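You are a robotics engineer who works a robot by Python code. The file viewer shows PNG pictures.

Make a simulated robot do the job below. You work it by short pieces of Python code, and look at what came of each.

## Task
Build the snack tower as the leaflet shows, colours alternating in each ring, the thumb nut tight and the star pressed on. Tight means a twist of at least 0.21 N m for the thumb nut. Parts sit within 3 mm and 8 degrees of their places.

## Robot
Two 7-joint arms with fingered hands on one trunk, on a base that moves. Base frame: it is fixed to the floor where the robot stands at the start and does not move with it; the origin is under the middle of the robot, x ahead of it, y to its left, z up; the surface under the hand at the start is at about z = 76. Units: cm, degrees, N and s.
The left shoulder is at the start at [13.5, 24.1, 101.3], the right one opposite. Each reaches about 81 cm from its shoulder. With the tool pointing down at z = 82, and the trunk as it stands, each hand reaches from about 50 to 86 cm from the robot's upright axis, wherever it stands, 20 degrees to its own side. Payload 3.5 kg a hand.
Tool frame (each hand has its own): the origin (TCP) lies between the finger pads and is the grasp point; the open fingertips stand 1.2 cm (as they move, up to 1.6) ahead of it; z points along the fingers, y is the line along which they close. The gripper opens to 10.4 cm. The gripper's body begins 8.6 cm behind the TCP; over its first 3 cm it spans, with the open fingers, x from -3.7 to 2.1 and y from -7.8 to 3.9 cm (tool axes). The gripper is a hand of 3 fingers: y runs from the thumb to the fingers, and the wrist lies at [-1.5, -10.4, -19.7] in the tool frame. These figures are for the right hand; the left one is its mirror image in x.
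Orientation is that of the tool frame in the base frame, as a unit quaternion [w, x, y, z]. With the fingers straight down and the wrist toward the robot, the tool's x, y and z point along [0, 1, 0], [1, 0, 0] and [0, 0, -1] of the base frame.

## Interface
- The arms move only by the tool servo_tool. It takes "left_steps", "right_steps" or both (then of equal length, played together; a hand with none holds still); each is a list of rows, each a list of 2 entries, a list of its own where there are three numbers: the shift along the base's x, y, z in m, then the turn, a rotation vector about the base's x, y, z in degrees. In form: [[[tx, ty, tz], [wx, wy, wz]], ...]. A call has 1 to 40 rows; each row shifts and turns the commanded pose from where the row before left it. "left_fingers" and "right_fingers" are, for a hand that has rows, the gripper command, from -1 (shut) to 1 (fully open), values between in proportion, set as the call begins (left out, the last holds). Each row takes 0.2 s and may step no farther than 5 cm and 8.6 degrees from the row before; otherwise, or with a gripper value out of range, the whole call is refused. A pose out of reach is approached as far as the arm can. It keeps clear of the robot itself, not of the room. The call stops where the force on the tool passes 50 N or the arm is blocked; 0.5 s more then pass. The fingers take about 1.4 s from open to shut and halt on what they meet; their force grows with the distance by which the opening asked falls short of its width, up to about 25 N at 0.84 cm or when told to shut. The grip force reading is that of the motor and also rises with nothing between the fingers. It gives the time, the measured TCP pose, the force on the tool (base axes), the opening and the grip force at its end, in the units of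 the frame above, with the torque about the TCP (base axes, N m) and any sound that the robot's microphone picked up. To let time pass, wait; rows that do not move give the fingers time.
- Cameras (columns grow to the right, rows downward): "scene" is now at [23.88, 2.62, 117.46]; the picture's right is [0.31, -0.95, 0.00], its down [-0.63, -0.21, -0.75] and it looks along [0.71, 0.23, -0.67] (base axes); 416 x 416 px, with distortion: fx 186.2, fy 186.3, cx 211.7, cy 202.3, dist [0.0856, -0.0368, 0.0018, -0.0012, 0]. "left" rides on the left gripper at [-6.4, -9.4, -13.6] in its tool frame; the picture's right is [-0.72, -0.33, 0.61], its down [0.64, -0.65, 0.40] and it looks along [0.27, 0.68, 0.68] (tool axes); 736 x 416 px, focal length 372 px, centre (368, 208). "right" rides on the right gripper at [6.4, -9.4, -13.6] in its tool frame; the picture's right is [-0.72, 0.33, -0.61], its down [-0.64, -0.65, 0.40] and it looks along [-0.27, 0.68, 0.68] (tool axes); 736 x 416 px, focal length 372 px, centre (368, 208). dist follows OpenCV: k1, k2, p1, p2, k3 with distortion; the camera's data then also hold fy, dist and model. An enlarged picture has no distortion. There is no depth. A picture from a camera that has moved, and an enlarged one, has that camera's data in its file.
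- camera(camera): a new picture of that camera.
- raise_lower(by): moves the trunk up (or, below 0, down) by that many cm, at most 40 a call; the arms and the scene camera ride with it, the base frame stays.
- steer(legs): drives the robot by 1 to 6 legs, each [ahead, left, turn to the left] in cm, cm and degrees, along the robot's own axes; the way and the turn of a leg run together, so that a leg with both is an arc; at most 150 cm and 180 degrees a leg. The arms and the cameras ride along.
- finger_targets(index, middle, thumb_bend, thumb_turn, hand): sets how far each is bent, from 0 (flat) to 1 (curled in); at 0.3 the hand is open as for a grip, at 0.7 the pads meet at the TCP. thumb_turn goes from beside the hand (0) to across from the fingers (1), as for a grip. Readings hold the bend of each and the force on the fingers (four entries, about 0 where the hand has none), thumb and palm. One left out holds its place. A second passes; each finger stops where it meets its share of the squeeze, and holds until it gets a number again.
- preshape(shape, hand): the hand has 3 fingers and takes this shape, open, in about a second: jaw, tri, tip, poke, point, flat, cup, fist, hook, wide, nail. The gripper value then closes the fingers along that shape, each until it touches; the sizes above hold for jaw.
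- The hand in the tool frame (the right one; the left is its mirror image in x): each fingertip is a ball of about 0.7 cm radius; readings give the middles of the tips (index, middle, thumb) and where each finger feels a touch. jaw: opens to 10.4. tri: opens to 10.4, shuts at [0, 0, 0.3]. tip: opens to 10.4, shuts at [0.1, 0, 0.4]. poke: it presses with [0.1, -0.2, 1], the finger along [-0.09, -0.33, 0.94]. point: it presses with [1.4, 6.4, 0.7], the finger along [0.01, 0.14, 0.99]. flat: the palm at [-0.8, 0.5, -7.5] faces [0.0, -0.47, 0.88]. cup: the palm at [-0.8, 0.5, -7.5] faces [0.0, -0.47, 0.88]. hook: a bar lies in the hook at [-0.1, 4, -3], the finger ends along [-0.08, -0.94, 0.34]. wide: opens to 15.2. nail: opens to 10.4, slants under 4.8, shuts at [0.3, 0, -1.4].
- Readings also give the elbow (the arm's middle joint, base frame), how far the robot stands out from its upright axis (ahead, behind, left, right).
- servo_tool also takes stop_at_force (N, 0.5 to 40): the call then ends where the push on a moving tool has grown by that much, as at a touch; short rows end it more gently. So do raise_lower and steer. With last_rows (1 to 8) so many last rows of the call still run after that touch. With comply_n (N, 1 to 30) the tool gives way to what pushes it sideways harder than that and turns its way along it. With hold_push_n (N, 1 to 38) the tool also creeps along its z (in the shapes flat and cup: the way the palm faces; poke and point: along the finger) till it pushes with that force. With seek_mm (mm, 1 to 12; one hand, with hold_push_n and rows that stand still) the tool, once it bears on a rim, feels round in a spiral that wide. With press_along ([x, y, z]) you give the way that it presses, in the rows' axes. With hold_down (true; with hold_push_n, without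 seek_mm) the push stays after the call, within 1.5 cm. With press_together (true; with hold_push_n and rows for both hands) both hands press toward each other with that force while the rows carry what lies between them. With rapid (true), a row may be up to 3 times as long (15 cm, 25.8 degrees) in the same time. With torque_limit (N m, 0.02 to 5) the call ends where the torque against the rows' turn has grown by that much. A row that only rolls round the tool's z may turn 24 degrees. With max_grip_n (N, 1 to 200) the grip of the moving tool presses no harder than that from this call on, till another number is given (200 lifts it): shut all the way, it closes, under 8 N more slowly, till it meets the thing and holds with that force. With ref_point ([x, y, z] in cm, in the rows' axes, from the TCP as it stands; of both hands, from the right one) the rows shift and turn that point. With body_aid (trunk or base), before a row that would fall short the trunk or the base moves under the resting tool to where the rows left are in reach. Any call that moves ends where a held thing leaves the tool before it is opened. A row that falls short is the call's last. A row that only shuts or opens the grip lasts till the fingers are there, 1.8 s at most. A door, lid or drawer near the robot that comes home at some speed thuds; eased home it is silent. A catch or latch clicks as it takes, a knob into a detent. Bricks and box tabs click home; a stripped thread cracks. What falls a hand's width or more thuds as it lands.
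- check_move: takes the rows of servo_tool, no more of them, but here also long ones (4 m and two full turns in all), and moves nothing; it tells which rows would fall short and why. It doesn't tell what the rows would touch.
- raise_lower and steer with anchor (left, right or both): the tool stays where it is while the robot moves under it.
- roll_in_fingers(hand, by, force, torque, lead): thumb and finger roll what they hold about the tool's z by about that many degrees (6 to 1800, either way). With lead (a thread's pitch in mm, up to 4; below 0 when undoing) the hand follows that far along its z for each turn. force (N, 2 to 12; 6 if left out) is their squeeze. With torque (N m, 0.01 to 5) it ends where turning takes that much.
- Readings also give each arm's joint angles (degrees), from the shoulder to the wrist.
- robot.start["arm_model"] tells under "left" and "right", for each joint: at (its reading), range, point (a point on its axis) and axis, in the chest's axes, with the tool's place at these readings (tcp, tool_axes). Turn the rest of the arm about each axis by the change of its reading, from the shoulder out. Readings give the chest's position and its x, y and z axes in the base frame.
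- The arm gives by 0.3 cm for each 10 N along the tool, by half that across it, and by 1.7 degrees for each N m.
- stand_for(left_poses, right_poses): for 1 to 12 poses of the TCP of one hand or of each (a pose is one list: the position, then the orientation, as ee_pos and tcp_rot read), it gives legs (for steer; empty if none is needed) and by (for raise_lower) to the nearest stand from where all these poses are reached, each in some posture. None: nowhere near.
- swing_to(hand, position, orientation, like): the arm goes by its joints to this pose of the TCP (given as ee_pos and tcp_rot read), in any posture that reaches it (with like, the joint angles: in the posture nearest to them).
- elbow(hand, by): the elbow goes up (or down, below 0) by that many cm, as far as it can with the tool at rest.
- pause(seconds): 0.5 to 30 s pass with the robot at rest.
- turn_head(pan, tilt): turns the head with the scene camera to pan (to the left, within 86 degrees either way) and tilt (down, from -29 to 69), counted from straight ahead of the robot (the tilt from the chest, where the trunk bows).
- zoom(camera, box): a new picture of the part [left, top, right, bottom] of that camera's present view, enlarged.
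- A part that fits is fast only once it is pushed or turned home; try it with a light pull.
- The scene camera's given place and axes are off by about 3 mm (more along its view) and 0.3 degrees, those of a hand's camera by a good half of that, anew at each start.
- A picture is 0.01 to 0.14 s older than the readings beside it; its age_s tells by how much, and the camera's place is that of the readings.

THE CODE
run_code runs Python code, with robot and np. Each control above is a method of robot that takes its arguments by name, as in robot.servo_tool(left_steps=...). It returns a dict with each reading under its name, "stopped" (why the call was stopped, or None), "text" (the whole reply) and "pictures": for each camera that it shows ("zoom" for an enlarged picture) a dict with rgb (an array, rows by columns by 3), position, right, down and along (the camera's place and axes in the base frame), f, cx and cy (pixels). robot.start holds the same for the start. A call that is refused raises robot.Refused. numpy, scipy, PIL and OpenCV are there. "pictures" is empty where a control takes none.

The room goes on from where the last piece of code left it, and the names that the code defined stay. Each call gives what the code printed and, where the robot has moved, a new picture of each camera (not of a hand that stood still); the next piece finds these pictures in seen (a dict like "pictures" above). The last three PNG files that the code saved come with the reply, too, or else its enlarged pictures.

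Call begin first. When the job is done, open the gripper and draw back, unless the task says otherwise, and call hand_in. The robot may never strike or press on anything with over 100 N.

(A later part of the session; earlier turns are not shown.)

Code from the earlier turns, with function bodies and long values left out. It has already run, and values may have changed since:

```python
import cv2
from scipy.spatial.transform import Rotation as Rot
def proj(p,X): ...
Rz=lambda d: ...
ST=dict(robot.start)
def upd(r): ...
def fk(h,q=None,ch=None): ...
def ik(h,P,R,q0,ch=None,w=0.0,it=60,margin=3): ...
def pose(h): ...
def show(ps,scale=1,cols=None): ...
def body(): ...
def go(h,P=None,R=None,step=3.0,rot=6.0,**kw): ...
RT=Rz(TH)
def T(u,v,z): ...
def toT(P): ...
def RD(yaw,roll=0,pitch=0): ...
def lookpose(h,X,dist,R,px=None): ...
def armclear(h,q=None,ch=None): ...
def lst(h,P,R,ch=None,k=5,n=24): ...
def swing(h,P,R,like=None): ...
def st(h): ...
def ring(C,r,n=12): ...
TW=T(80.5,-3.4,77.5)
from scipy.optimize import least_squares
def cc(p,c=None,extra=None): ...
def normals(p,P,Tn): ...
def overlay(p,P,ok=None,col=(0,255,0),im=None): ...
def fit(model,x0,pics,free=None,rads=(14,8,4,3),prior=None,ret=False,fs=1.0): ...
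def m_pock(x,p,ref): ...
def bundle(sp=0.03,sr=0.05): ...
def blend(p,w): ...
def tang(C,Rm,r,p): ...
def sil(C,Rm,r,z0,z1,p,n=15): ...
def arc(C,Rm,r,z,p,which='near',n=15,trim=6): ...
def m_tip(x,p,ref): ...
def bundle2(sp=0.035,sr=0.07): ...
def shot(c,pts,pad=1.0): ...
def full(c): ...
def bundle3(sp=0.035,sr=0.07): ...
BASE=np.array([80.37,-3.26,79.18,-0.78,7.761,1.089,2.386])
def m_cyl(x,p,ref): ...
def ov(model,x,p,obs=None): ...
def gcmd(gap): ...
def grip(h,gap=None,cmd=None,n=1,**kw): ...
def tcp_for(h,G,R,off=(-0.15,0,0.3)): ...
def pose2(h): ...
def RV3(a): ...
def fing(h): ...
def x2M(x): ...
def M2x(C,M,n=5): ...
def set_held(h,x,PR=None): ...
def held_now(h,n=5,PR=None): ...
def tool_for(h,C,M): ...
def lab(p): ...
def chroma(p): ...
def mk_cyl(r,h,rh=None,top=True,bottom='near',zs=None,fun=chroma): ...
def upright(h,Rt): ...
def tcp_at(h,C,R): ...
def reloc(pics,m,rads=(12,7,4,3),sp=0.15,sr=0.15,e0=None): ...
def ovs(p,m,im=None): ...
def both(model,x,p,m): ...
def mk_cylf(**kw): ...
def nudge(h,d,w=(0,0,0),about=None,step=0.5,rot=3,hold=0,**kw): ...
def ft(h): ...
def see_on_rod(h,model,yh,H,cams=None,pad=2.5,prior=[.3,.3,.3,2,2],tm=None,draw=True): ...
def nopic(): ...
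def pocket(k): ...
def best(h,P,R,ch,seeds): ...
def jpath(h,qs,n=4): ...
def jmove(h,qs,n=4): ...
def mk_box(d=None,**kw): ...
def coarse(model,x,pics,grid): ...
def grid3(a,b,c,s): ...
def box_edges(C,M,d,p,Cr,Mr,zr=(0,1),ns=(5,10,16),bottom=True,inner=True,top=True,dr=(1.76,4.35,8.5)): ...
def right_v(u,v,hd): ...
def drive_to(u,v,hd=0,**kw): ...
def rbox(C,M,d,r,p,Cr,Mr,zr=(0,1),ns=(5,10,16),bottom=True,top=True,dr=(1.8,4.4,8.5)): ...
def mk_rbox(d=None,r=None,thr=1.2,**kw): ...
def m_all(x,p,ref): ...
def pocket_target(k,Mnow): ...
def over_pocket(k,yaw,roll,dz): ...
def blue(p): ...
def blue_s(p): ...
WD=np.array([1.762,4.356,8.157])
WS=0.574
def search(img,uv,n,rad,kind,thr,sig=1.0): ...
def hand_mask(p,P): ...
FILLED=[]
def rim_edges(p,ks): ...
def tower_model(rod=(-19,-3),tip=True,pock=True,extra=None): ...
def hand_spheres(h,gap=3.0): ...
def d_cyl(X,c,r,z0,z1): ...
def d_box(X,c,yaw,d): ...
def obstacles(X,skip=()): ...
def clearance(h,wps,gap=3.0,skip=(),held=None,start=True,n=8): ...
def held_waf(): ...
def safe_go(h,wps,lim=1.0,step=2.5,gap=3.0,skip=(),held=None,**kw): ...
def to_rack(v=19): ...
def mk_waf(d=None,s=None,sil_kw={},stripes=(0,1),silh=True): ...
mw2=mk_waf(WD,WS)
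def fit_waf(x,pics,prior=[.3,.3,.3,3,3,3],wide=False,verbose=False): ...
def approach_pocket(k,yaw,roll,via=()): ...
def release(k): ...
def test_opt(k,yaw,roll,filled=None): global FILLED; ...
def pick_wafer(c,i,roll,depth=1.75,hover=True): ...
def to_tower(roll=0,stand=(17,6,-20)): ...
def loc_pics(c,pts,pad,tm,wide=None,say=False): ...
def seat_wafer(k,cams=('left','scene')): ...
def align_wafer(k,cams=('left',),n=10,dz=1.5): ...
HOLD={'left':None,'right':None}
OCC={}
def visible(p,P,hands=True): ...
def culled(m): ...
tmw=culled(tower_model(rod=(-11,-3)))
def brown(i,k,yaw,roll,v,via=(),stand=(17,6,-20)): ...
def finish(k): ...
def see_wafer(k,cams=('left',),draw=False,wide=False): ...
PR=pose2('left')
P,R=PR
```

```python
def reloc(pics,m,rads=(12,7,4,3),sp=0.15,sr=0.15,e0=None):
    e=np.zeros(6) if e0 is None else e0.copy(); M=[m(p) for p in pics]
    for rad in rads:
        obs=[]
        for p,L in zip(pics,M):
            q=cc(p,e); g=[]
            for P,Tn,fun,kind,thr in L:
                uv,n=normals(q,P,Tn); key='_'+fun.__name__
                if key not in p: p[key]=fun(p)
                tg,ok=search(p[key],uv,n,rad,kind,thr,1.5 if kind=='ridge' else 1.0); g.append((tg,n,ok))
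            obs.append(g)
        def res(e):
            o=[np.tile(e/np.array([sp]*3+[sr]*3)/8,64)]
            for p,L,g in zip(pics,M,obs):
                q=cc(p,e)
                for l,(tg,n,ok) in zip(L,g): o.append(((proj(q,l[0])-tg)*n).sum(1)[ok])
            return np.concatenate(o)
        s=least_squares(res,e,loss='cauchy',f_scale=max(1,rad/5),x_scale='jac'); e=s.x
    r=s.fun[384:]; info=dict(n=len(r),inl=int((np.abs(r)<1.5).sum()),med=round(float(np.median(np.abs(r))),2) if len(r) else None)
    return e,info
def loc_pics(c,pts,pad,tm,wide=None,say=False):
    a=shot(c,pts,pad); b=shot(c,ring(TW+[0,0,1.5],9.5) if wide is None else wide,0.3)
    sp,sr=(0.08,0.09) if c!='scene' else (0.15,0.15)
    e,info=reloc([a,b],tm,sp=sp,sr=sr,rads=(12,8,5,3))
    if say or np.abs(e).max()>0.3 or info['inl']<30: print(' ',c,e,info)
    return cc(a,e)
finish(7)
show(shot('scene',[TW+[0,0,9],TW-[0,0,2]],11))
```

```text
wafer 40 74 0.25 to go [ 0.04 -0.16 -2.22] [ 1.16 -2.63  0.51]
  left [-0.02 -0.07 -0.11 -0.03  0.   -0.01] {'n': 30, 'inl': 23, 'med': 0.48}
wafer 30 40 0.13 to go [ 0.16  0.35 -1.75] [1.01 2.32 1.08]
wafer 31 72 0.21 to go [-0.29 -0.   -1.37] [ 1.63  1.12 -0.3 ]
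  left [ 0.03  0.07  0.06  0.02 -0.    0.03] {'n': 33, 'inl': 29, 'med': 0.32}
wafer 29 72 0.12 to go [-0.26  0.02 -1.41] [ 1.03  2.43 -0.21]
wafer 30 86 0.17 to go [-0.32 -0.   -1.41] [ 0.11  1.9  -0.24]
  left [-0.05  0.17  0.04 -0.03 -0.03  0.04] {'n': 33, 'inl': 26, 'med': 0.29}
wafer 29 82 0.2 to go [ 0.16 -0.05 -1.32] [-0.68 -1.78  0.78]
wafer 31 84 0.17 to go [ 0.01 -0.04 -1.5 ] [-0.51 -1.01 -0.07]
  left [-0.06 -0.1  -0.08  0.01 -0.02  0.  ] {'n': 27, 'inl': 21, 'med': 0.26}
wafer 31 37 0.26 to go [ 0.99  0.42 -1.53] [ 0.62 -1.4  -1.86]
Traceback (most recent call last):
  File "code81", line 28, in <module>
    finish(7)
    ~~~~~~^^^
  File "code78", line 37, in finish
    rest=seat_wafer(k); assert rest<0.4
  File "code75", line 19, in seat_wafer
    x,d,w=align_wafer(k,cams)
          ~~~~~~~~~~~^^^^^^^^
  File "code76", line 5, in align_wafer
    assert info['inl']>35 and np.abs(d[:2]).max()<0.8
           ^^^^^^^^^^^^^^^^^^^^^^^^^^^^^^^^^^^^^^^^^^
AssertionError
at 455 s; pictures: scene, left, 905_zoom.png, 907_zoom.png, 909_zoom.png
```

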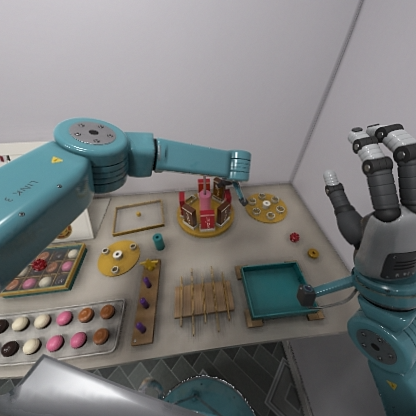

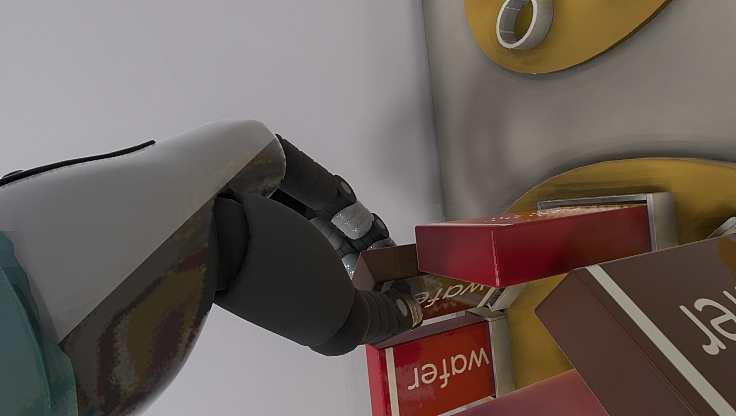

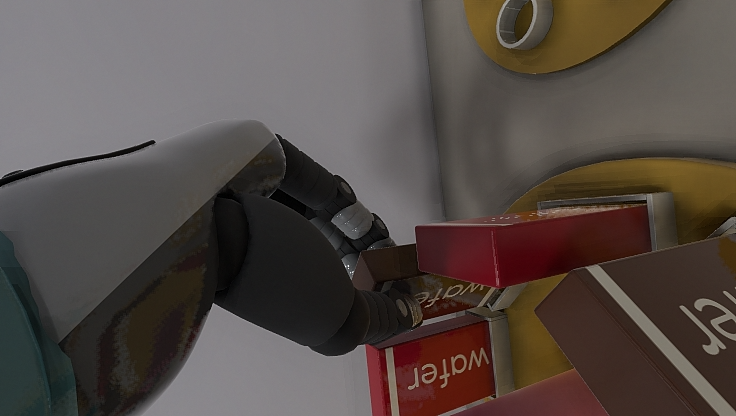

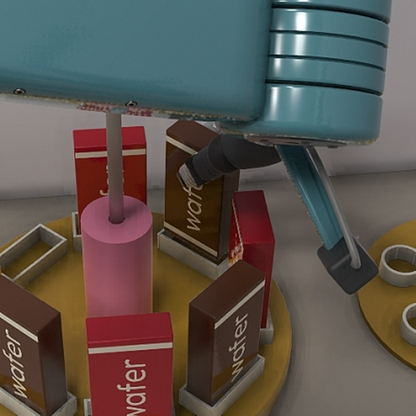

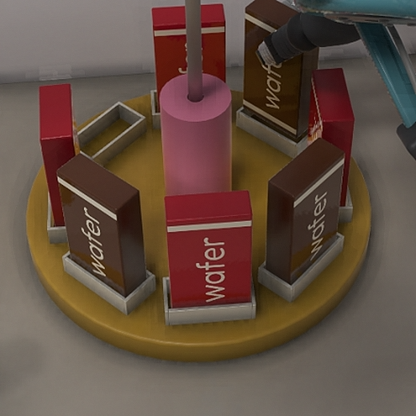

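```python
st('left'); nudge('left',[0,0,8],step=1,stop_at_force=3)
PR=pose2('left'); P,R=PR
nom=M2x(P+R@RD(0,36).T@T(0,0,-6.85),R@RD(0,36).T@RT,6)
z=shot('left',[T(*nom[:3]),T(*nom[:3])+[0,0,8]],2.8)
y,info=fit_waf(nom,[z],wide=True); y,info=fit_waf(y,[z],wide=True); print(nom,y,info); set_held('left',y,PR); HOLD['left']=held_waf()
show(ov(mw2,y,z))
```

```text
left T [85.51 -9.53 86.24] rv [ 36.1 -12.3 -43. ] F [0.1, 0.2, -0.5] gap 1.1 grip 9.6 q [ 101   10 -110   70   44  -67   42] elb [ 63.5  15.3 111.9] wr [ 71.  -10.2 103.3]
[ 85.43  -9.23  87.34   1.88   1.47 -43.92] [ 85.42  -9.07  87.49  -0.9    2.1  -46.87] {'n': 58, 'inl': 58, 'med': 0.14}
at 458 s; pictures: scene, left, v049.png
```

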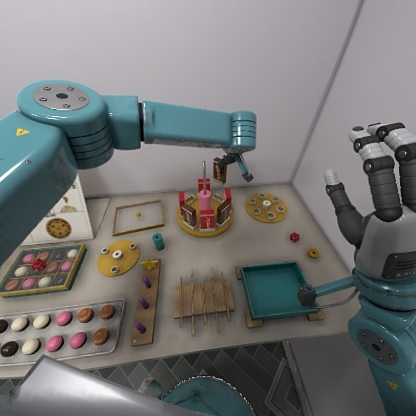

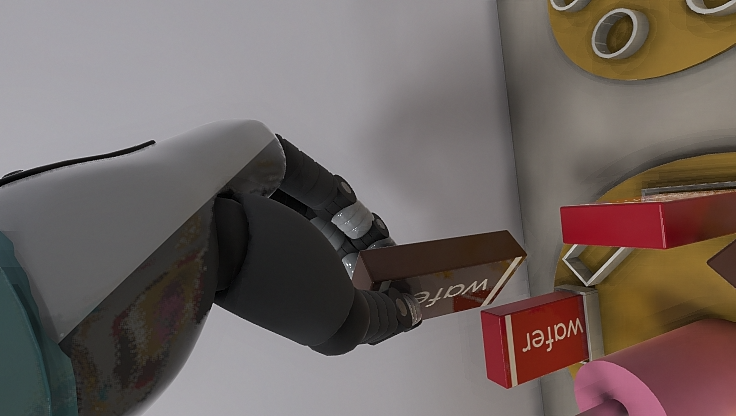

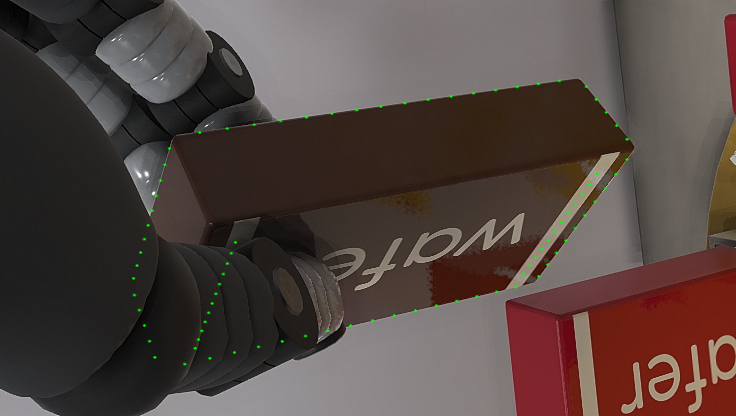

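```python
def camR(p): return np.array([p['right'],p['down'],p['along']]).T
def to_cam(p,x):
    C,M=x2M(x); Rc=camR(p); return Rc.T@(C-p['position']),Rc.T@M
def from_cam(p,w,n=6):
    Rc=camR(p); return M2x(p['position']+Rc@w[0],Rc@w[1],n)
def cull_model(model,x0,pics,h='left'):
    keep=HOLD[h]; HOLD[h]=None
    V={id(p):[visible(p,l[0]) for l in model(x0,p,x0)] for p in pics}; HOLD[h]=keep
    def m(x,p,ref): return [(l[0][v],l[1][v])+tuple(l[2:]) for l,v in zip(model(x,p,x0),V[id(p)]) if v.any()]
    return m
WC=to_cam(z,y)
def see_shift(k,draw=False):
    yh=held_now('left',6); C0=T(*yh[:3])
    pics=[loc_pics(c,[C0-[0,0,2.5],C0+[0,0,8.5]],2.8,tmw) for c in('left','scene')]
    x0=from_cam(pics[0],WC); m=cull_model(mw2,x0,pics)
    x,info=fit(m,x0,pics[1:],free=[0,1,2],rads=(4,3,2),prior=[.04,.04,.03,1,1,1],fs=2)
    Cw,Mw=x2M(x); C,M=pocket_target(k,Mw)
    d=toT(C-Cw); w=toT(Rot.from_matrix(M@Mw.T).as_rotvec(degrees=True))
    print('shift: hand-only',x0[:3]-x[:3],'pose-only',yh[:3]-x[:3],info,'to go',d,w)
    if draw: show([both(m,x,p,tmw) for p in pics])
    return x,d,w
def seat_shift(k):
    for t in range(4):
        for i in range(6):
            x,d,w=see_shift(k); assert np.abs(d[:2]).max()<0.6
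            okw=np.abs(w[:2]).max()<1.0 and abs(w[2])<0.7
            if np.hypot(d[0],d[1])<0.06 and okw and d[2]>-1.9: break
            g=0.9 if i==0 else 0.65
            nudge('left',[g*d[0],g*d[1],(d[2]+1.5) if abs(d[2]+1.5)>0.15 else 0],[0,0,0] if okw else g*w,about=T(*x[:3]),hold=2)
        z0=pose('left')[0][2]
        r=nudge('left',[0,0,d[2]-0.5],step=0.12,stop_at_force=2.5); ft('left')
        dz=z0-pose('left')[0][2]; print('went down',round(dz,2),'of',round(-d[2],2))
        if -d[2]-dz<0.35: break
        nudge('left',[0,0,0.3],hold=2)
    return -d[2]-dz
P,R,C,M=over_pocket(7,-45,36,2.0)
go('left',P+[0,0,7],R); go('left',P,R,step=1,stop_at_force=3)
x,d,w=see_shift(7,draw=True)
```

```text
shift: hand-only [-0.16 -0.12 -0.02] pose-only [-0.11 -0.14 -0.08] {'n': 25, 'inl': 23, 'med': 0.16} to go [-0.11 -0.19 -2.03] [-0.28 -0.03 -0.4 ]
at 462 s; pictures: scene, left, v050.png
```

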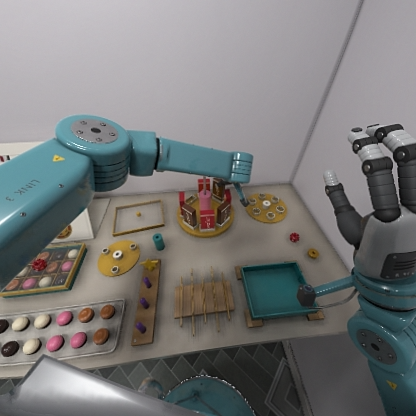

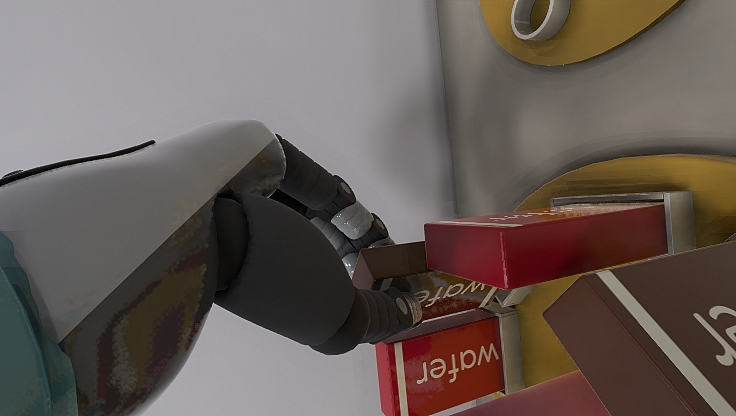

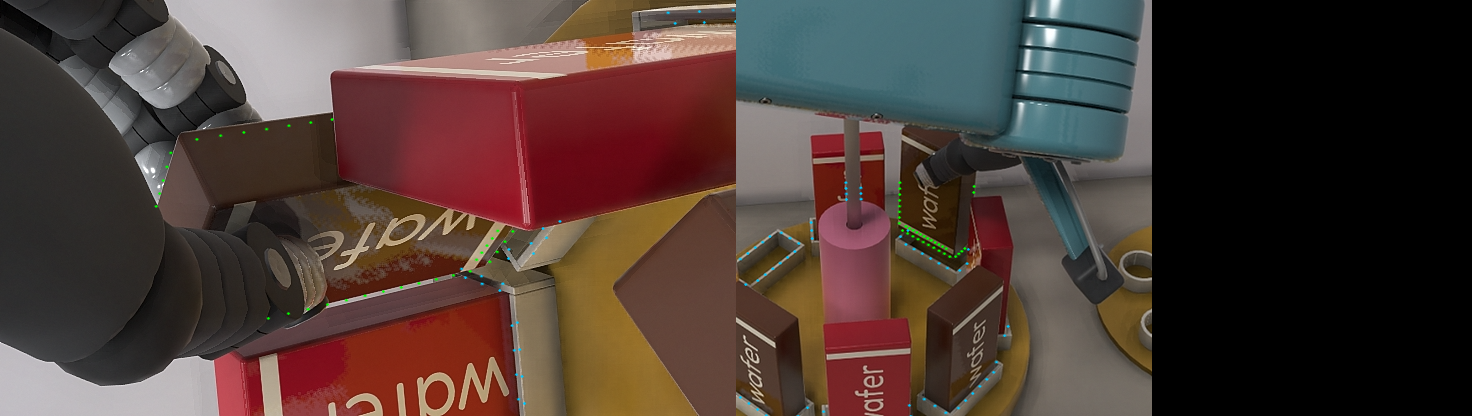

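```python
yh=held_now('left',6); C0=T(*yh[:3])
pics=[loc_pics(c,[C0-[0,0,2.5],C0+[0,0,8.5]],2.8,tmw,say=True) for c in('left','scene')]
x0=from_cam(pics[0],WC)
ims=[]
for xx in(x0,x):
    p=pics[1]; im=cv2.resize(p['rgb'],None,fx=4,fy=4,interpolation=cv2.INTER_CUBIC); q=dict(p); q['rgb']=im; q['f']=p['f']*4; q['cx']=p['cx']*4+1.5; q['cy']=p['cy']*4+1.5
    im=overlay(q,np.vstack([l[0] for l in mw2(xx,p,xx)])); im=overlay(q,np.vstack([l[0] for l in tmw(p)]),col=(0,200,255),im=im)
    ims.append(im[480:1150,580:1060])
print(x0,x); show(ims,1.3)
```

```text
left [-0.04  0.02 -0.07 -0.02 -0.03  0.03] {'n': 33, 'inl': 32, 'med': 0.19}
  scene [ 0.04 -0.05  0.12 -0.04  0.02  0.  ] {'n': 107, 'inl': 107, 'med': 0.21}
[ 85.74  -8.75  79.97   0.25   0.14 -45.38] [ 85.9   -8.63  79.99   0.25   0.14 -45.38]
at 462 s; pictures: v051.png
```

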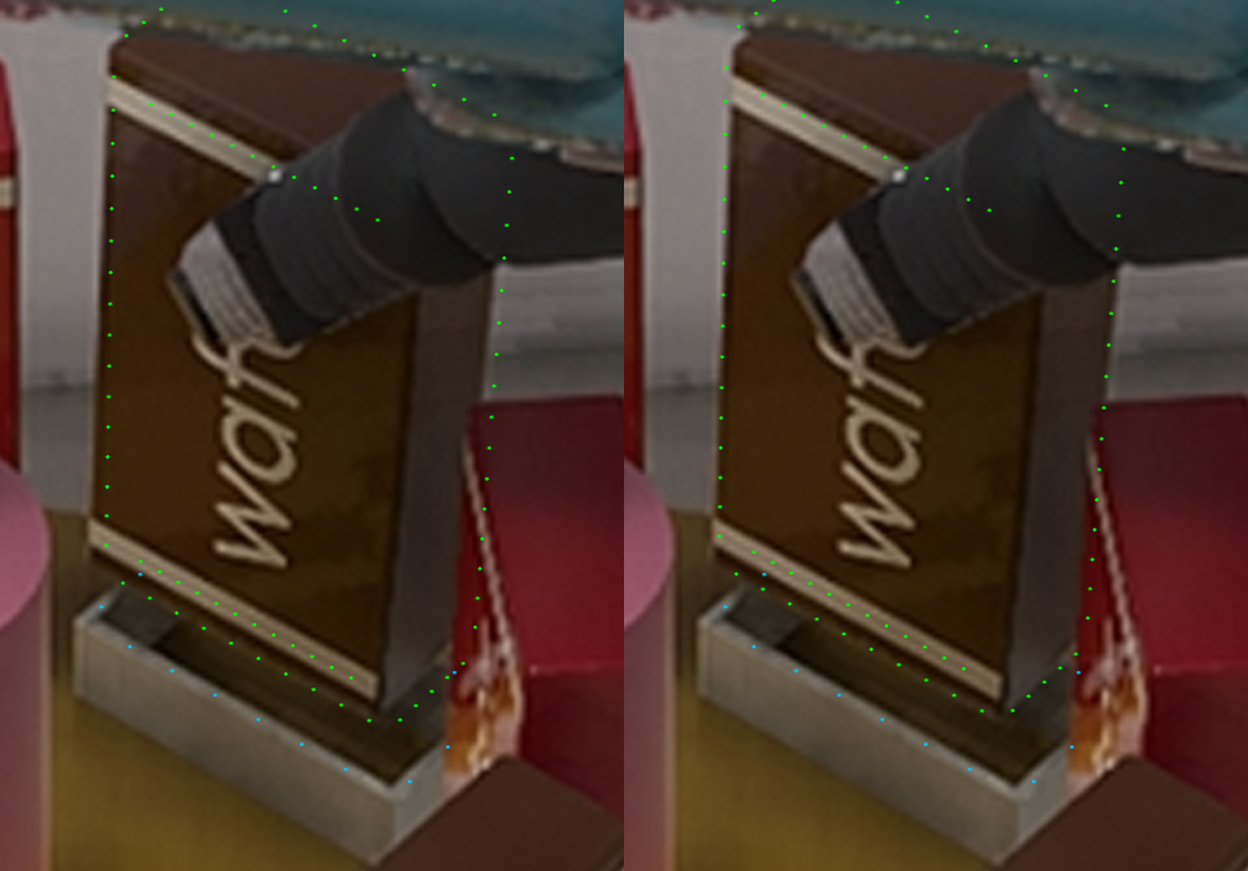

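```python
def see_shift(k,draw=False):
    global WC
    yh=held_now('left',6); C0=T(*yh[:3])
    pics=[loc_pics(c,[C0-[0,0,2.5],C0+[0,0,8.5]],2.8,tmw) for c in('left','scene')]
    x0=from_cam(pics[0],WC); mc=cull_model(mw2,x0,pics[:1])
    m=lambda x,p,ref: mc(x,p,ref) if p is pics[0] else mw2(x,p,ref)
    x,info=fit(m,x0,pics,rads=(6,4,3,2),prior=[.1,.1,.1,1,1,1])
    i2=fit(m,x,pics[1:],free=[2],rads=(2,),prior=[.001]*6)[1]
    Cw,Mw=x2M(x); C,M=pocket_target(k,Mw)
    d=toT(C-Cw); w=toT(Rot.from_matrix(M@Mw.T).as_rotvec(degrees=True))
    print('joint: change',x-x0,info,i2['inl'],'to go',d,w)
    if i2['inl']>35: WC=to_cam(pics[0],x)
    if draw: show([both(m,x,p,tmw) for p in pics])
    return x,d,w
x,d,w=see_shift(7); x,d,w=see_shift(7,draw=True)
```

```text
joint: change [ 0.36  0.09 -0.11  0.93 -0.98  2.78] {'n': 68, 'inl': 64, 'med': 0.42} 43 to go [-0.33 -0.17 -1.9 ] [-0.75  1.2  -3.16]
  left [ 0.03  0.12  0.13  0.04 -0.01  0.04] {'n': 38, 'inl': 28, 'med': 0.43}
joint: change [-0.15 -0.04  0.12  0.45 -0.8  -0.92] {'n': 81, 'inl': 80, 'med': 0.14} 55 to go [-0.34 -0.21 -1.89] [-0.83  2.07 -2.19]
at 462 s; pictures: v052.png
```

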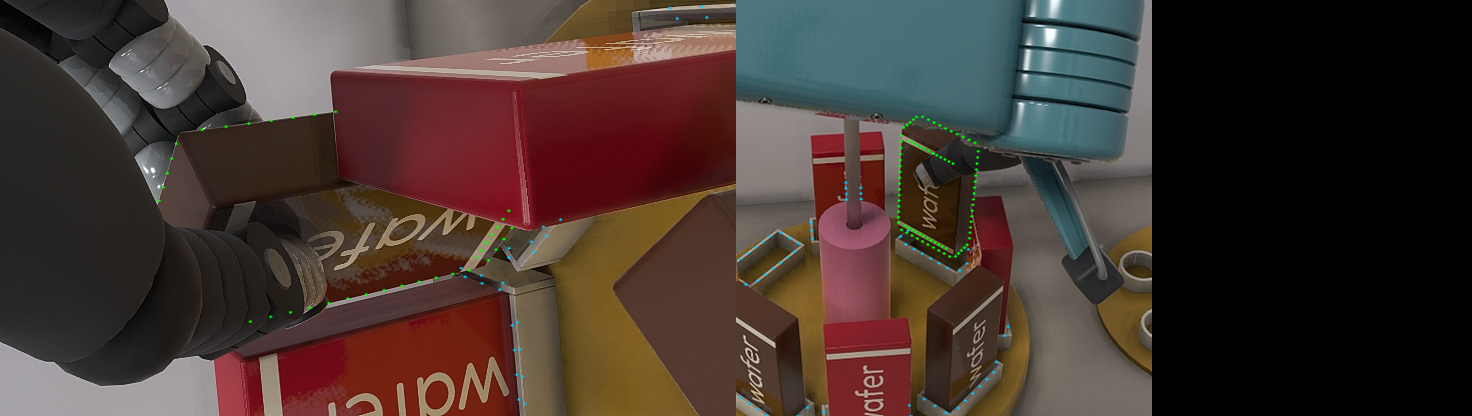

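```python
rest=seat_shift(7); nopic()
assert rest<0.4
release(7); HOLD['left']=None; st('left')
show(shot('scene',[TW+[0,0,9],TW-[0,0,2]],11))
```

```text
left [-0.04  0.02 -0.07 -0.02 -0.03  0.03] {'n': 29, 'inl': 28, 'med': 0.16}
joint: change [ 0.22  0.08 -0.17  0.15  0.19  0.53] {'n': 62, 'inl': 60, 'med': 0.16} 51 to go [-0.39 -0.2  -1.85] [-1.05  1.98 -2.78]
joint: change [-0.15 -0.05  0.13 -0.3  -0.01 -0.14] {'n': 79, 'inl': 77, 'med': 0.15} 45 to go [ 0.01 -0.02 -1.56] [-0.05 -0.12  0.17]
STOPPED: stopped in row 17 (left hand): the force on the tool changed by as much as was asked; the commanded pose now lies on the row's line, as far along as the tool got
left [85.37 -9.37 84.68] F [0.68 0.51 1.5 ] T [ 0.03 -0.01  0.  ] gap 0.99 [6.8, 2.8, 0.0, 0.0, 9.6, 0.0]
went down 1.68 of 1.56
left T [85.52 -9.17 97.67] rv [ 35.5 -13.3 -44.2] F [-0.8, 0.0, 0.2] gap 2.96 grip 0.0 q [ 112   14 -104   76   54  -73   34] elb [ 63.5  17.1 117.9] wr [ 70.8  -9.7 114.6]
at 472 s; pictures: scene, left, v053.png, v054.png
```

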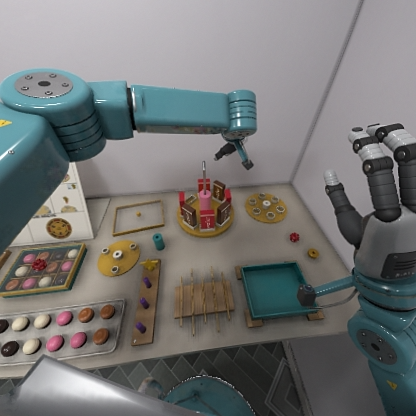

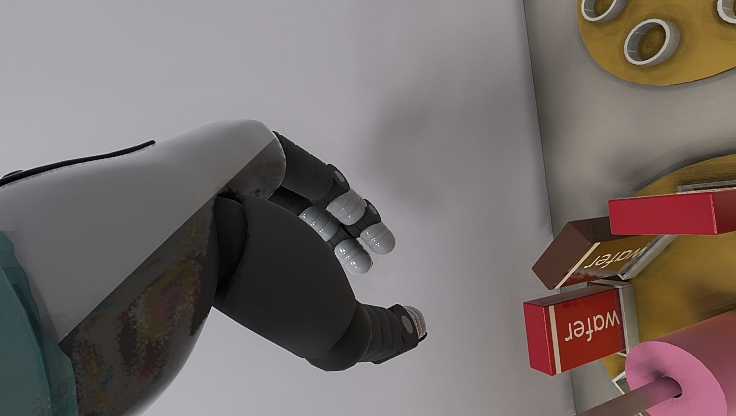

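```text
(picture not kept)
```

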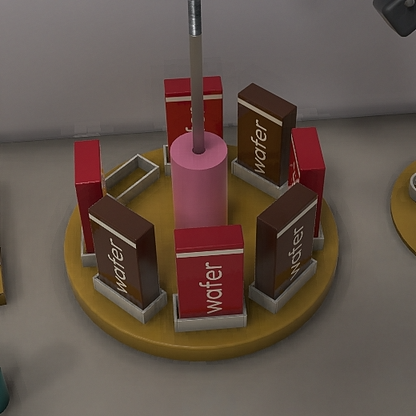

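```python
safe_go('left',[(T(85,-9,107),RD(-45,36)),(T(74,6,109),RD(-35,10))])
x=brown(3,1,45,-42,24,via=[(T(80,10,105),RD(20,-42))],stand=(17,7,-18))
```

```text
base now (table) [16.9  23.66] 4.899999999999999
pick clear [('roll4', 3.8), ('roll5', 4.2), ('roll3', 4.2)]
rack [64.23 64.47 76.61  0.26 -0.34 -0.03] {'n': 30, 'inl': 28, 'med': 0.38}
left gap 1.48 grip 10.3 ff [5.9, 3.4, 0.0, 0.1, 9.2, 0.0] tips [[-0.63, 1.16, 0.37], [1.15, 1.21, 0.39], [0.04, -1.62, 0.17]] F [0.1, -0.3, -0.3]
held [64.11 64.37 89.05  0.03 -0.01  0.07] [64.49 64.26 87.67  2.75  3.74  1.72] {'n': 50, 'inl': 50, 'med': 0.14}
base now (table) [17.09  6.77] -17.6
path [('w2', 1.4), ('w0', 1.4), ('base', 3.2)] seat [('pink', 1.5), ('w2', 1.7), ('w3', 2.6)]
left T [84.79  2.07 88.47] rv [-41.4 -20.4  38.8] F [0.1, -0.7, -0.6] gap 1.47 grip 9.9 q [ 88  32 -97  99  17 -82 155] elb [ 61.9  32.4 106.8] wr [ 66.3   5.5 100.4]
  left [ 0.06 -0.05  0.01  0.05  0.07 -0.03] {'n': 137, 'inl': 136, 'med': 0.25}
  scene [ 0.02 -0.01  0.18  0.01  0.1   0.06] {'n': 109, 'inl': 107, 'med': 0.24}
wafer 48 63 0.18 to go [ 0.1   0.1  -2.52] [ 0.18 -0.99  0.08]
at 500 s; pictures: scene, right, left, v055.png
```

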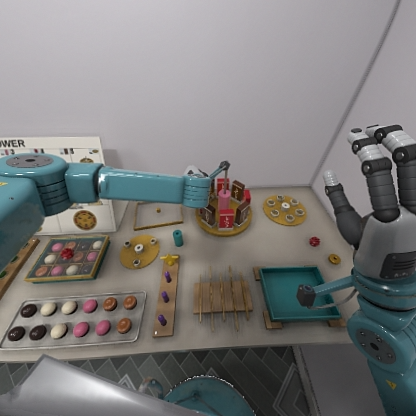

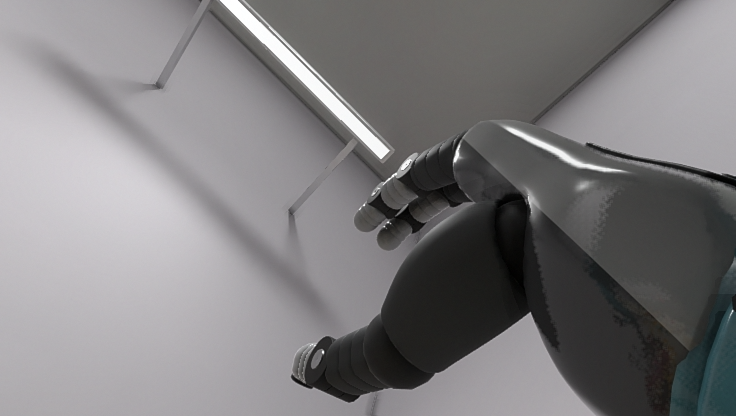

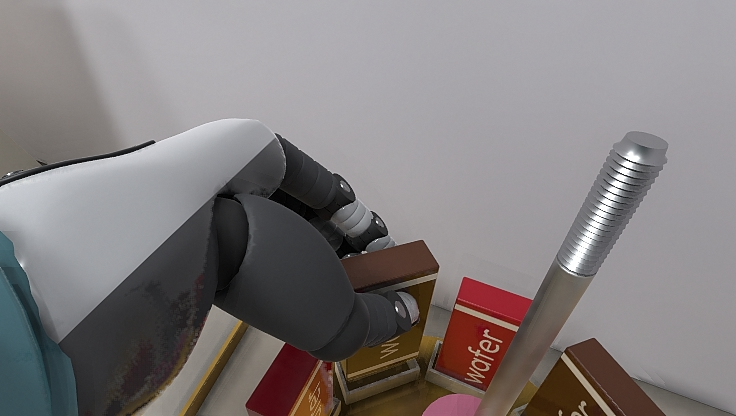

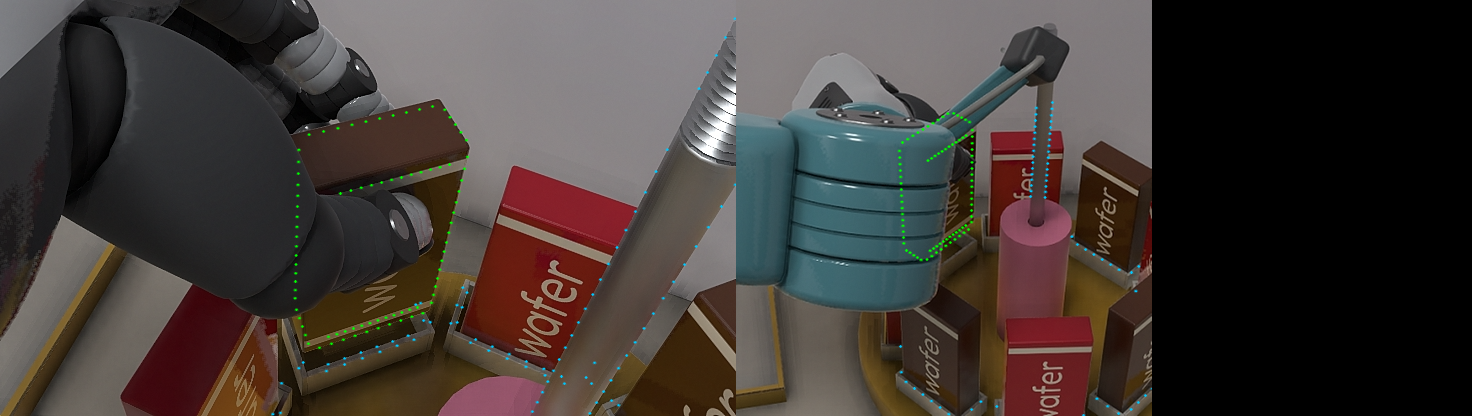

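```python
def fit(model,x0,pics,free=None,rads=(14,8,4,3),prior=None,ret=False,fs=1.0,xp=None):
    x=np.array(x0,float); free=np.arange(len(x)) if free is None else np.array(free); x00=x.copy() if xp is None else np.array(xp,float)
    K=36; npri=0 if prior is None else K*len(free)
    for rad in rads:
        obs=[]
        for p in pics:
            g=[]
            for P,Tn,fun,kind,thr in model(x,p,x):
                uv,n=normals(p,P,Tn); key='_'+fun.__name__
                if key not in p: p[key]=fun(p)
                tg,ok=search(p[key],uv,n,rad,kind,thr,1.5 if kind=='ridge' else 1.0); g.append((tg,n,ok))
            obs.append(g)
        xr=x.copy()
        def res(y):
            z=xr.copy(); z[free]=y; o=[np.zeros(0)]
            if prior is not None: o.append(np.tile(((z-x00)/np.array(prior))[free]/6,K))
            for p,g in zip(pics,obs):
                for (P,Tn,_,_,_),(tg,n,ok) in zip(model(z,p,xr),g): o.append(((proj(p,P)-tg)*n).sum(1)[ok])
            return np.concatenate(o)
        s=least_squares(res,x[free],loss='cauchy',f_scale=max(fs,rad/5),x_scale='jac')
        x[free]=s.x
    r=s.fun[npri:]; info=dict(n=len(r),inl=int((np.abs(r)<1.5).sum()),med=round(float(np.median(np.abs(r))),2) if len(r) else 9)
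    return (x,info,obs) if ret else (x,info)
PR=pose2('left'); P,R=PR
nom=M2x(P+R@RD(0,-42).T@T(0,0,-6.85)+R@[0.15,0,0.3],R@RD(0,-42).T@RT,6)
nom=M2x(P+R@RD(0,-42).T@(T(64.23,64.47,76.55)-tcp_for('left',T(64.23,64.47,83.05),RD(0,-42))),R@RD(0,-42).T@RT,6)
z=shot('left',[T(*nom[:3]),T(*nom[:3])+[0,0,8]],2.8)
y,info=fit_waf(nom,[z],wide=True,prior=[.15,.15,.15,2,2,2]); print(nom,y,info); show(ov(mw2,y,z))
```

```text
[85.45  2.03 81.6  -1.48 -5.03 42.62] [85.06  2.07 81.58 -0.8  -2.29 43.13] {'n': 54, 'inl': 54, 'med': 0.19}
at 500 s; pictures: v056.png
```

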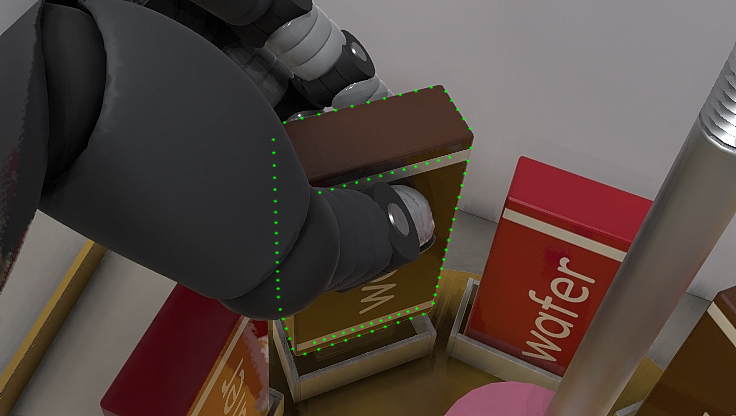

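```python
set_held('left',y,PR); HOLD['left']=held_waf()
P,R,C,M=over_pocket(1,45,-42,3.4)
print(clearance('left',[(P,R),(P-[0,0,3.4],R)],3.0))
go('left',P,R,step=0.4,rot=1.5,stop_at_force=3); nudge('left',[0,0,-1.4],stop_at_force=3)
rest=seat_wafer(1,('left',)); nopic()
assert rest<0.4
release(1); HOLD['left']=None; st('left')
safe_go('left',[(T(82,10,105),RD(20,-42)),(T(70,16,106),RD(-25,0))])
a=shot('scene',[TW+[0,0,9],TW-[0,0,2]],11); b=shot('left',ring(TW+[0,0,4],10),3); show([b,a])
```

```text
[('w2', 1.1), ('pink', 1.7), ('w0', 2.4)]
wafer 50 46 0.27 to go [-0.12  0.09 -1.91] [ 0.2  -0.46  0.03]
wafer 54 43 0.26 to go [-0.02  0.11 -1.53] [ 0.2  -0.27 -0.31]
wafer 50 43 0.23 to go [-0.    0.03 -1.53] [ 0.28 -0.3  -0.31]
STOPPED: stopped in row 14 (left hand): the force on the tool changed by as much as was asked; the commanded pose now lies on the row's line, as far along as the tool got
left [85.97  2.25 84.66] F [ 0.21 -0.64  0.2 ] T [-0.03  0.03  0.  ] gap 1.52 [6.0, 3.3, 0.0, 0.0, 9.4, 0.0]
went down 1.55 of 1.53
left T [85.89  2.38 97.91] rv [-40.7 -18.3  40.9] F [0.0, 0.7, -0.5] gap 3.0 grip 0.0 q [ 96  34 -88 101  30 -87 144] elb [ 62.4  32.8 110.9] wr [ 67.8   5.3 110.7]
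at 515 s; pictures: scene, left, v057.png, v058.png
```

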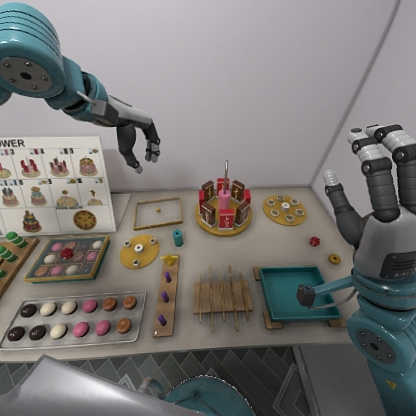

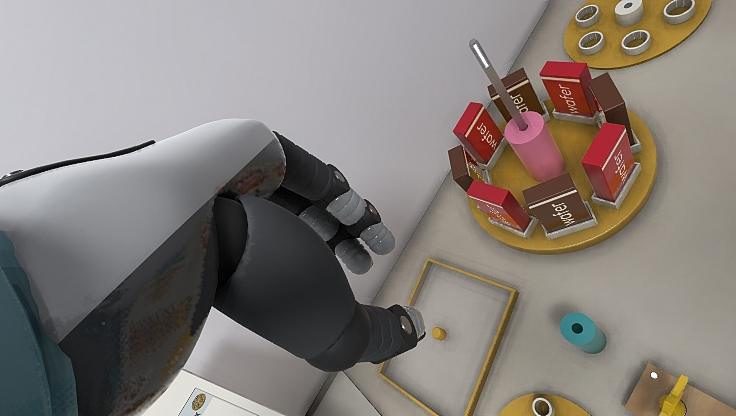

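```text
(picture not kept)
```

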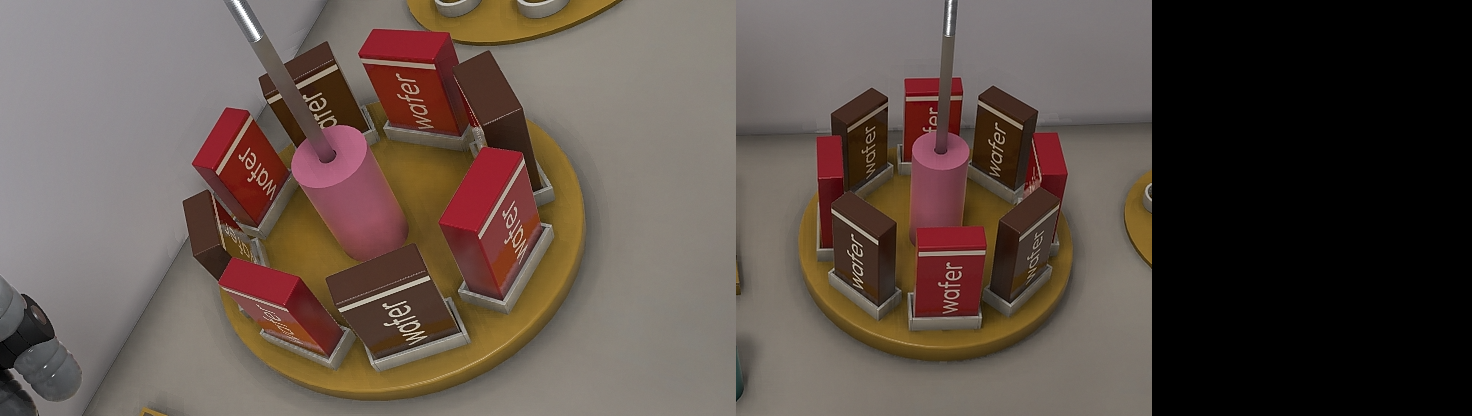

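```python
pics=[loc_pics(c,ring(TW+[0,0,5],10),2,tmw,say=True) for c in('left','scene')]
mseat=mk_waf(WD,WS,sil_kw=dict(bottom=False,zr=(0.25,1)),stripes=(1,))
WAF={}
for k in range(8):
    C,a=pocket(k); x0=M2x(C,RT@Rz(a if abs((a+180)%360-180)<=90 else a-180),6)
    f0=list(FILLED); FILLED=[j for j in f0 if j!=k]; m=cull_model(mseat,x0,pics); FILLED=f0
    x,info=fit(m,x0,pics,rads=(6,4,3),prior=[.1,.1,.3,2,2,2]); WAF[k]=x
    Cw,Mw=x2M(x); print(k,'off',x[:3]-x0[:3],'tilt',round(np.degrees(np.arccos(Mw[2,2])),1),info)
P6=T(83.5,-26.8,76)
s6=shot('scene',ring(P6,8),1); show(s6,2)
```

```text
left [-0.08 -0.12  0.04  0.05 -0.16 -0.19] {'n': 160, 'inl': 155, 'med': 0.22}
  scene [0.08 0.01 0.03 0.03 0.03 0.04] {'n': 165, 'inl': 164, 'med': 0.12}
0 off [ 0.08 -0.16  0.13] tilt 0.6 {'n': 94, 'inl': 94, 'med': 0.23}
1 off [0.04 0.06 0.13] tilt 0.1 {'n': 96, 'inl': 94, 'med': 0.11}
2 off [ 0.03 -0.04  0.12] tilt 0.5 {'n': 93, 'inl': 93, 'med': 0.21}
3 off [ 0.07 -0.03  0.16] tilt 0.4 {'n': 101, 'inl': 99, 'med': 0.2}
4 off [ 0.03 -0.04  0.17] tilt 0.2 {'n': 94, 'inl': 92, 'med': 0.18}
5 off [0.02 0.03 0.16] tilt 0.1 {'n': 103, 'inl': 101, 'med': 0.16}
6 off [-0.08  0.05  0.19] tilt 0.5 {'n': 101, 'inl': 100, 'med': 0.15}
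7 off [ 0.09 -0.04  0.14] tilt 1.1 {'n': 95, 'inl': 95, 'med': 0.18}
at 515 s; pictures: v059.png
```

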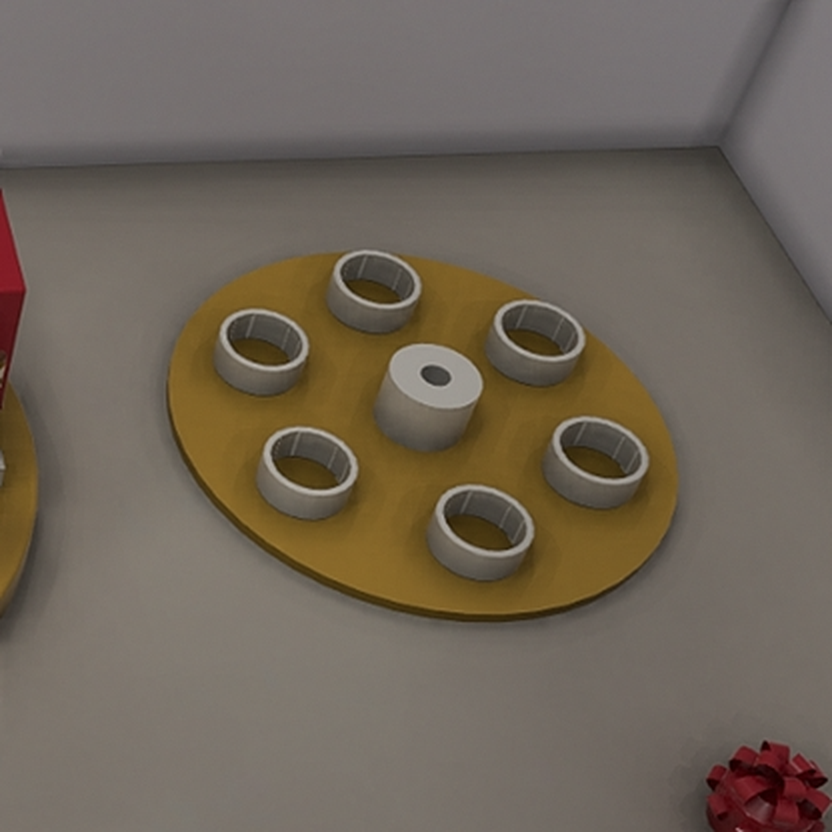

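```python
safe_go('left',[(T(64,22,112),RD(-35))])
drive_to(18,18,6); st('left'); st('right'); body()
for P,R in[(T(83.5,-26.8,78),RD(30,-40)),(T(83.5,-26.8,78),RD(-40,35)),(T(80.4,-3.3,102),RD(10,-40)),(T(80.4,-3.3,102),RD(-20,35)),(T(80.4,-3.3,88),RD(-20,35))]:
    print(toT(P),clearance('right',[(P,R)],4.0,start=False)); lst('right',P,R,None,3,16)
```

```text
base now (table) [18.01 17.84] 6.0
left T [ 55.05  50.83 112.1 ] rv [  0.2  -0.2 -11.4] F [0.0, -0.1, 0.7] gap 3.0 grip 0.0 q [125  77 -72 129  99 -89  38] elb [ 29.3  72.4 117.7] wr [ 45.1  54.2 131.8]
right T [ 60.04  13.64 115.63] rv [  17.8 -110.9   28.8] F [-0.2, 0.1, -1.2] gap 6.63 grip 0.1 q [  10   20  -26  141 -149  -18  148] elb [ 32.6 -14.   84.3] wr [49.   2.8 99.6]
t 518.9 base [15.25, 20.25, 14.3] chest [21.84, 22.19, 113.45] [0.9506, 0.2437, -0.1923] trunk [-22.8, 52.6] out [46.6, 24.0, 59.6, 40.3]
[ 83.5 -26.8  78. ] [('table', 0.5), ('base', 6.4), ('w6', 6.6)]
   [ 37.  58. -34.  84.  26. -41.  -8.] m60 [ 41.7 -28.3  98.4] [ 68.7 -22.   94.1]
   [ 32.  17.  21.  84.  15. -58. -62.] m40 [ 42.9 -13.6  87.4] [ 68.7 -22.   94.1]
   [ 34.  12.  27.  84.  12. -59. -69.] m35 [ 43.9 -11.1  87.2] [ 68.7 -22.   94.1]
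[ 83.5 -26.8  78. ] [('table', 0.3), ('wall', 6.7), ('back', 8.2)]
   [ 29.  57. -18.  75.  51. -36.  59.] m69 [ 39.8 -28.7  97.4] [ 67.4 -29.7  93.3]
   [ 30.  58. -20.  75.  52. -35.  60.] m69 [ 39.8 -28.9  97.9] [ 67.4 -29.7  93.3]
   [ 27.  53. -11.  75.  50. -39.  55.] m69 [ 39.6 -27.6  95.9] [ 67.4 -29.7  93.3]
[ 80.4  -3.3 102. ] [('rod', 2.3), ('back', 10.2), ('pink', 13.7)]
   [ 105.   39.  -86.  103.   42. -102.   38.] m13 [ 56.1 -18.9 115. ] [ 68.1   6.2 118.1]
   [  58.  -13.   -2.  103.  -42. -102.  -37.] m10 [52.1  4.2 95.2] [ 68.1   6.2 118.1]
   [ 58. -19.   3. 103. -48. -97. -42.] m4 [51.1  7.1 95.8] [ 68.1   6.2 118.1]
[ 80.4  -3.3 102. ] [('rod', 2.2), ('back', 10.6), ('pink', 13.5)]
   [ 81.  65. -56. 111.  61. -65.  83.] m33 [ 46.5 -29.6 109.4] [ 66.3 -11.5 117.3]
   [ 60.  53. -26. 111.  54. -79.  73.] m33 [ 47.9 -26.3 102.3] [ 66.3 -11.5 117.3]
   [ 67.  59. -37. 111.  57. -73.  77.] m33 [ 47.2 -28.1 105.3] [ 66.3 -11.5 117.3]
[80.4 -3.3 88. ] [('pink', 0.1), ('rod', 1.4), ('w7', 2.9)]
   [ 46.  57. -38. 108.  43. -55.  79.] m36 [ 43.9 -28.   99.9] [ 66.3 -11.5 103.3]
   [ 100.   66. -108.  108.   41.  -36.  108.] m36 [ 46.8 -29.6 111.9] [ 66.3 -11.5 103.3]
   [ 63.  64. -61. 108.  44. -47.  90.] m36 [ 44.9 -29.5 104.6] [ 66.3 -11.5 103.3]
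at 519 s; pictures: scene, right, left
```

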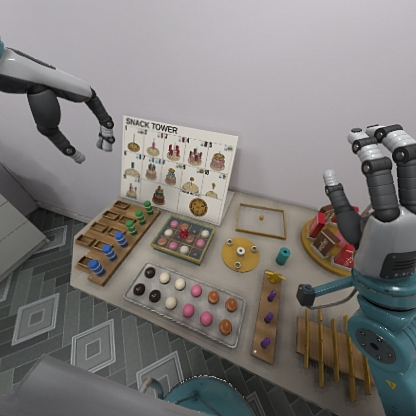

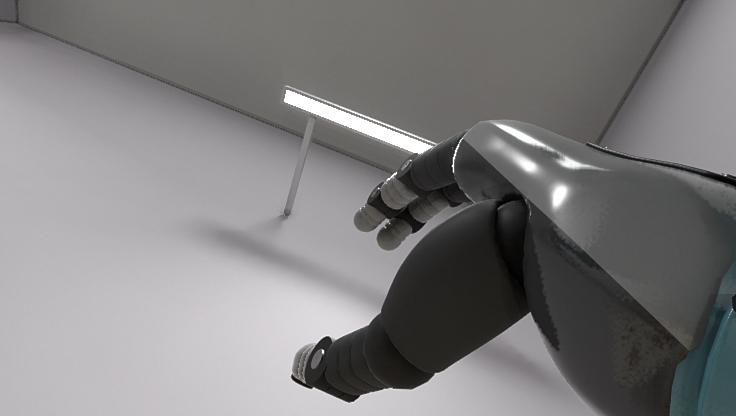

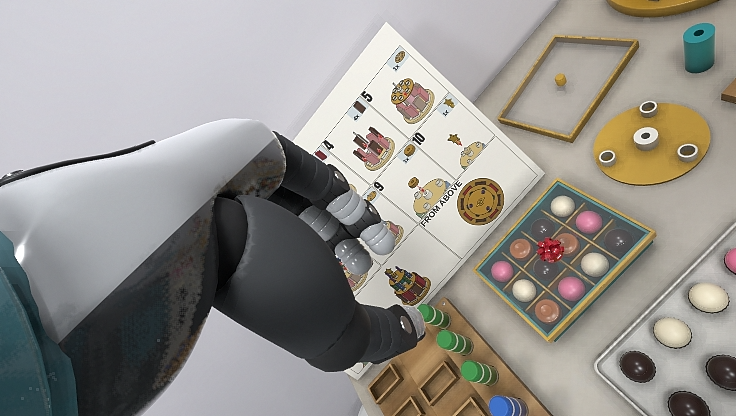

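```python
upd(robot.turn_head(pan=-25,tilt=45))
P,R=T(68,0,114),RD(-10,30)
q,e=ik('right',P,R,[80,60,-50,115,60,-80,70]);print(q,e,armclear('right',q))
try:
    swing('right',P,R,q)
except robot.Refused as ex: print(ex)
st('right'); body()
```

```text
[ 91.46  63.36 -38.59 125.14  80.32 -92.51  82.05] 0.006141345718491757 {'elb': array([ 47.3, -29.3, 112.8]), 'wr': array([ 55.8,  -9.2, 130.3]), 'wall': np.float64(6.9), 'back': np.float64(33.9)}
right T [ 68.19   0.16 114.1 ] rv [30.2 -2.8 -9.6] F [-0.8, -0.4, -0.1] gap 6.63 grip 0.1 q [ 90  63 -38 125  80 -92  82] elb [ 47.2 -29.2 112.7] wr [ 55.8  -9.1 130.2]
t 525.6 base [15.25, 20.25, 14.3] chest [21.76, 22.3, 113.62] [0.9509, 0.2442, -0.1899] trunk [-22.8, 52.6] out [54.1, 24.0, 59.6, 57.8]
at 526 s; pictures: scene, right
```

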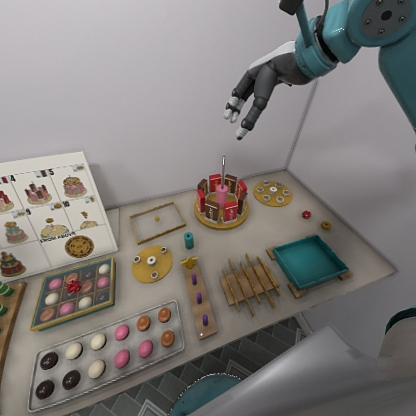

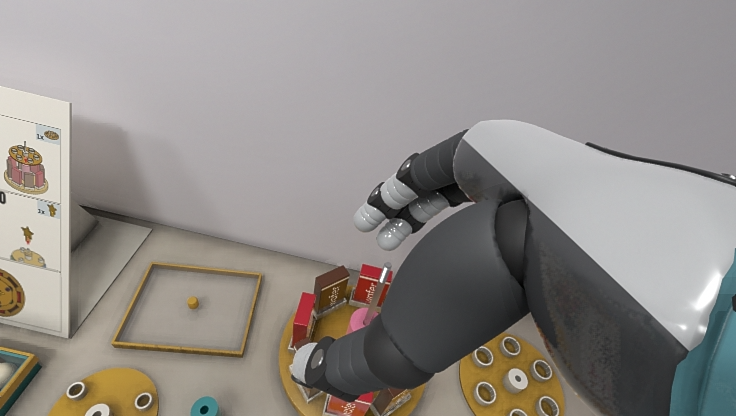

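```python
PP=[shot('scene',ring(P6,8),0.5)]
for R,d,px in[(RD(-15,-15),33,(215,200)),(RD(-45,10),30,(215,200))]:
    P=lookpose('right',P6+[0,0,1],d,R,px); P[2]=max(P[2],92); print(toT(P))
    safe_go('right',[(P+[0,0,6],R),(P,R)],gap=6.5); st('right'); PP.append(shot('right',ring(P6,8),0.5))
show(PP[1:])
```

```text
[ 75.04 -28.29  93.03]
right T [ 74.86 -28.5   92.74] rv [-15.1   2.1 -15.2] F [-0.1, -0.7, -0.2] gap 6.63 grip 0.0 q [ 68  79 -53 104  50 -78  41] elb [ 40.1 -33.1 109.8] wr [ 65.8 -22.2 112.3]
[ 72.38 -29.12  92.  ]
right T [ 72.37 -28.97  92.  ] rv [  9.1  -3.9 -44.5] F [0.1, 0.0, -0.1] gap 6.63 grip 0.1 q [ 61  90 -52 110  55 -68  82] elb [ 35.3 -34.6 112.8] wr [ 61.6 -25.1 111.2]
at 532 s; pictures: scene, right, v060.png
```

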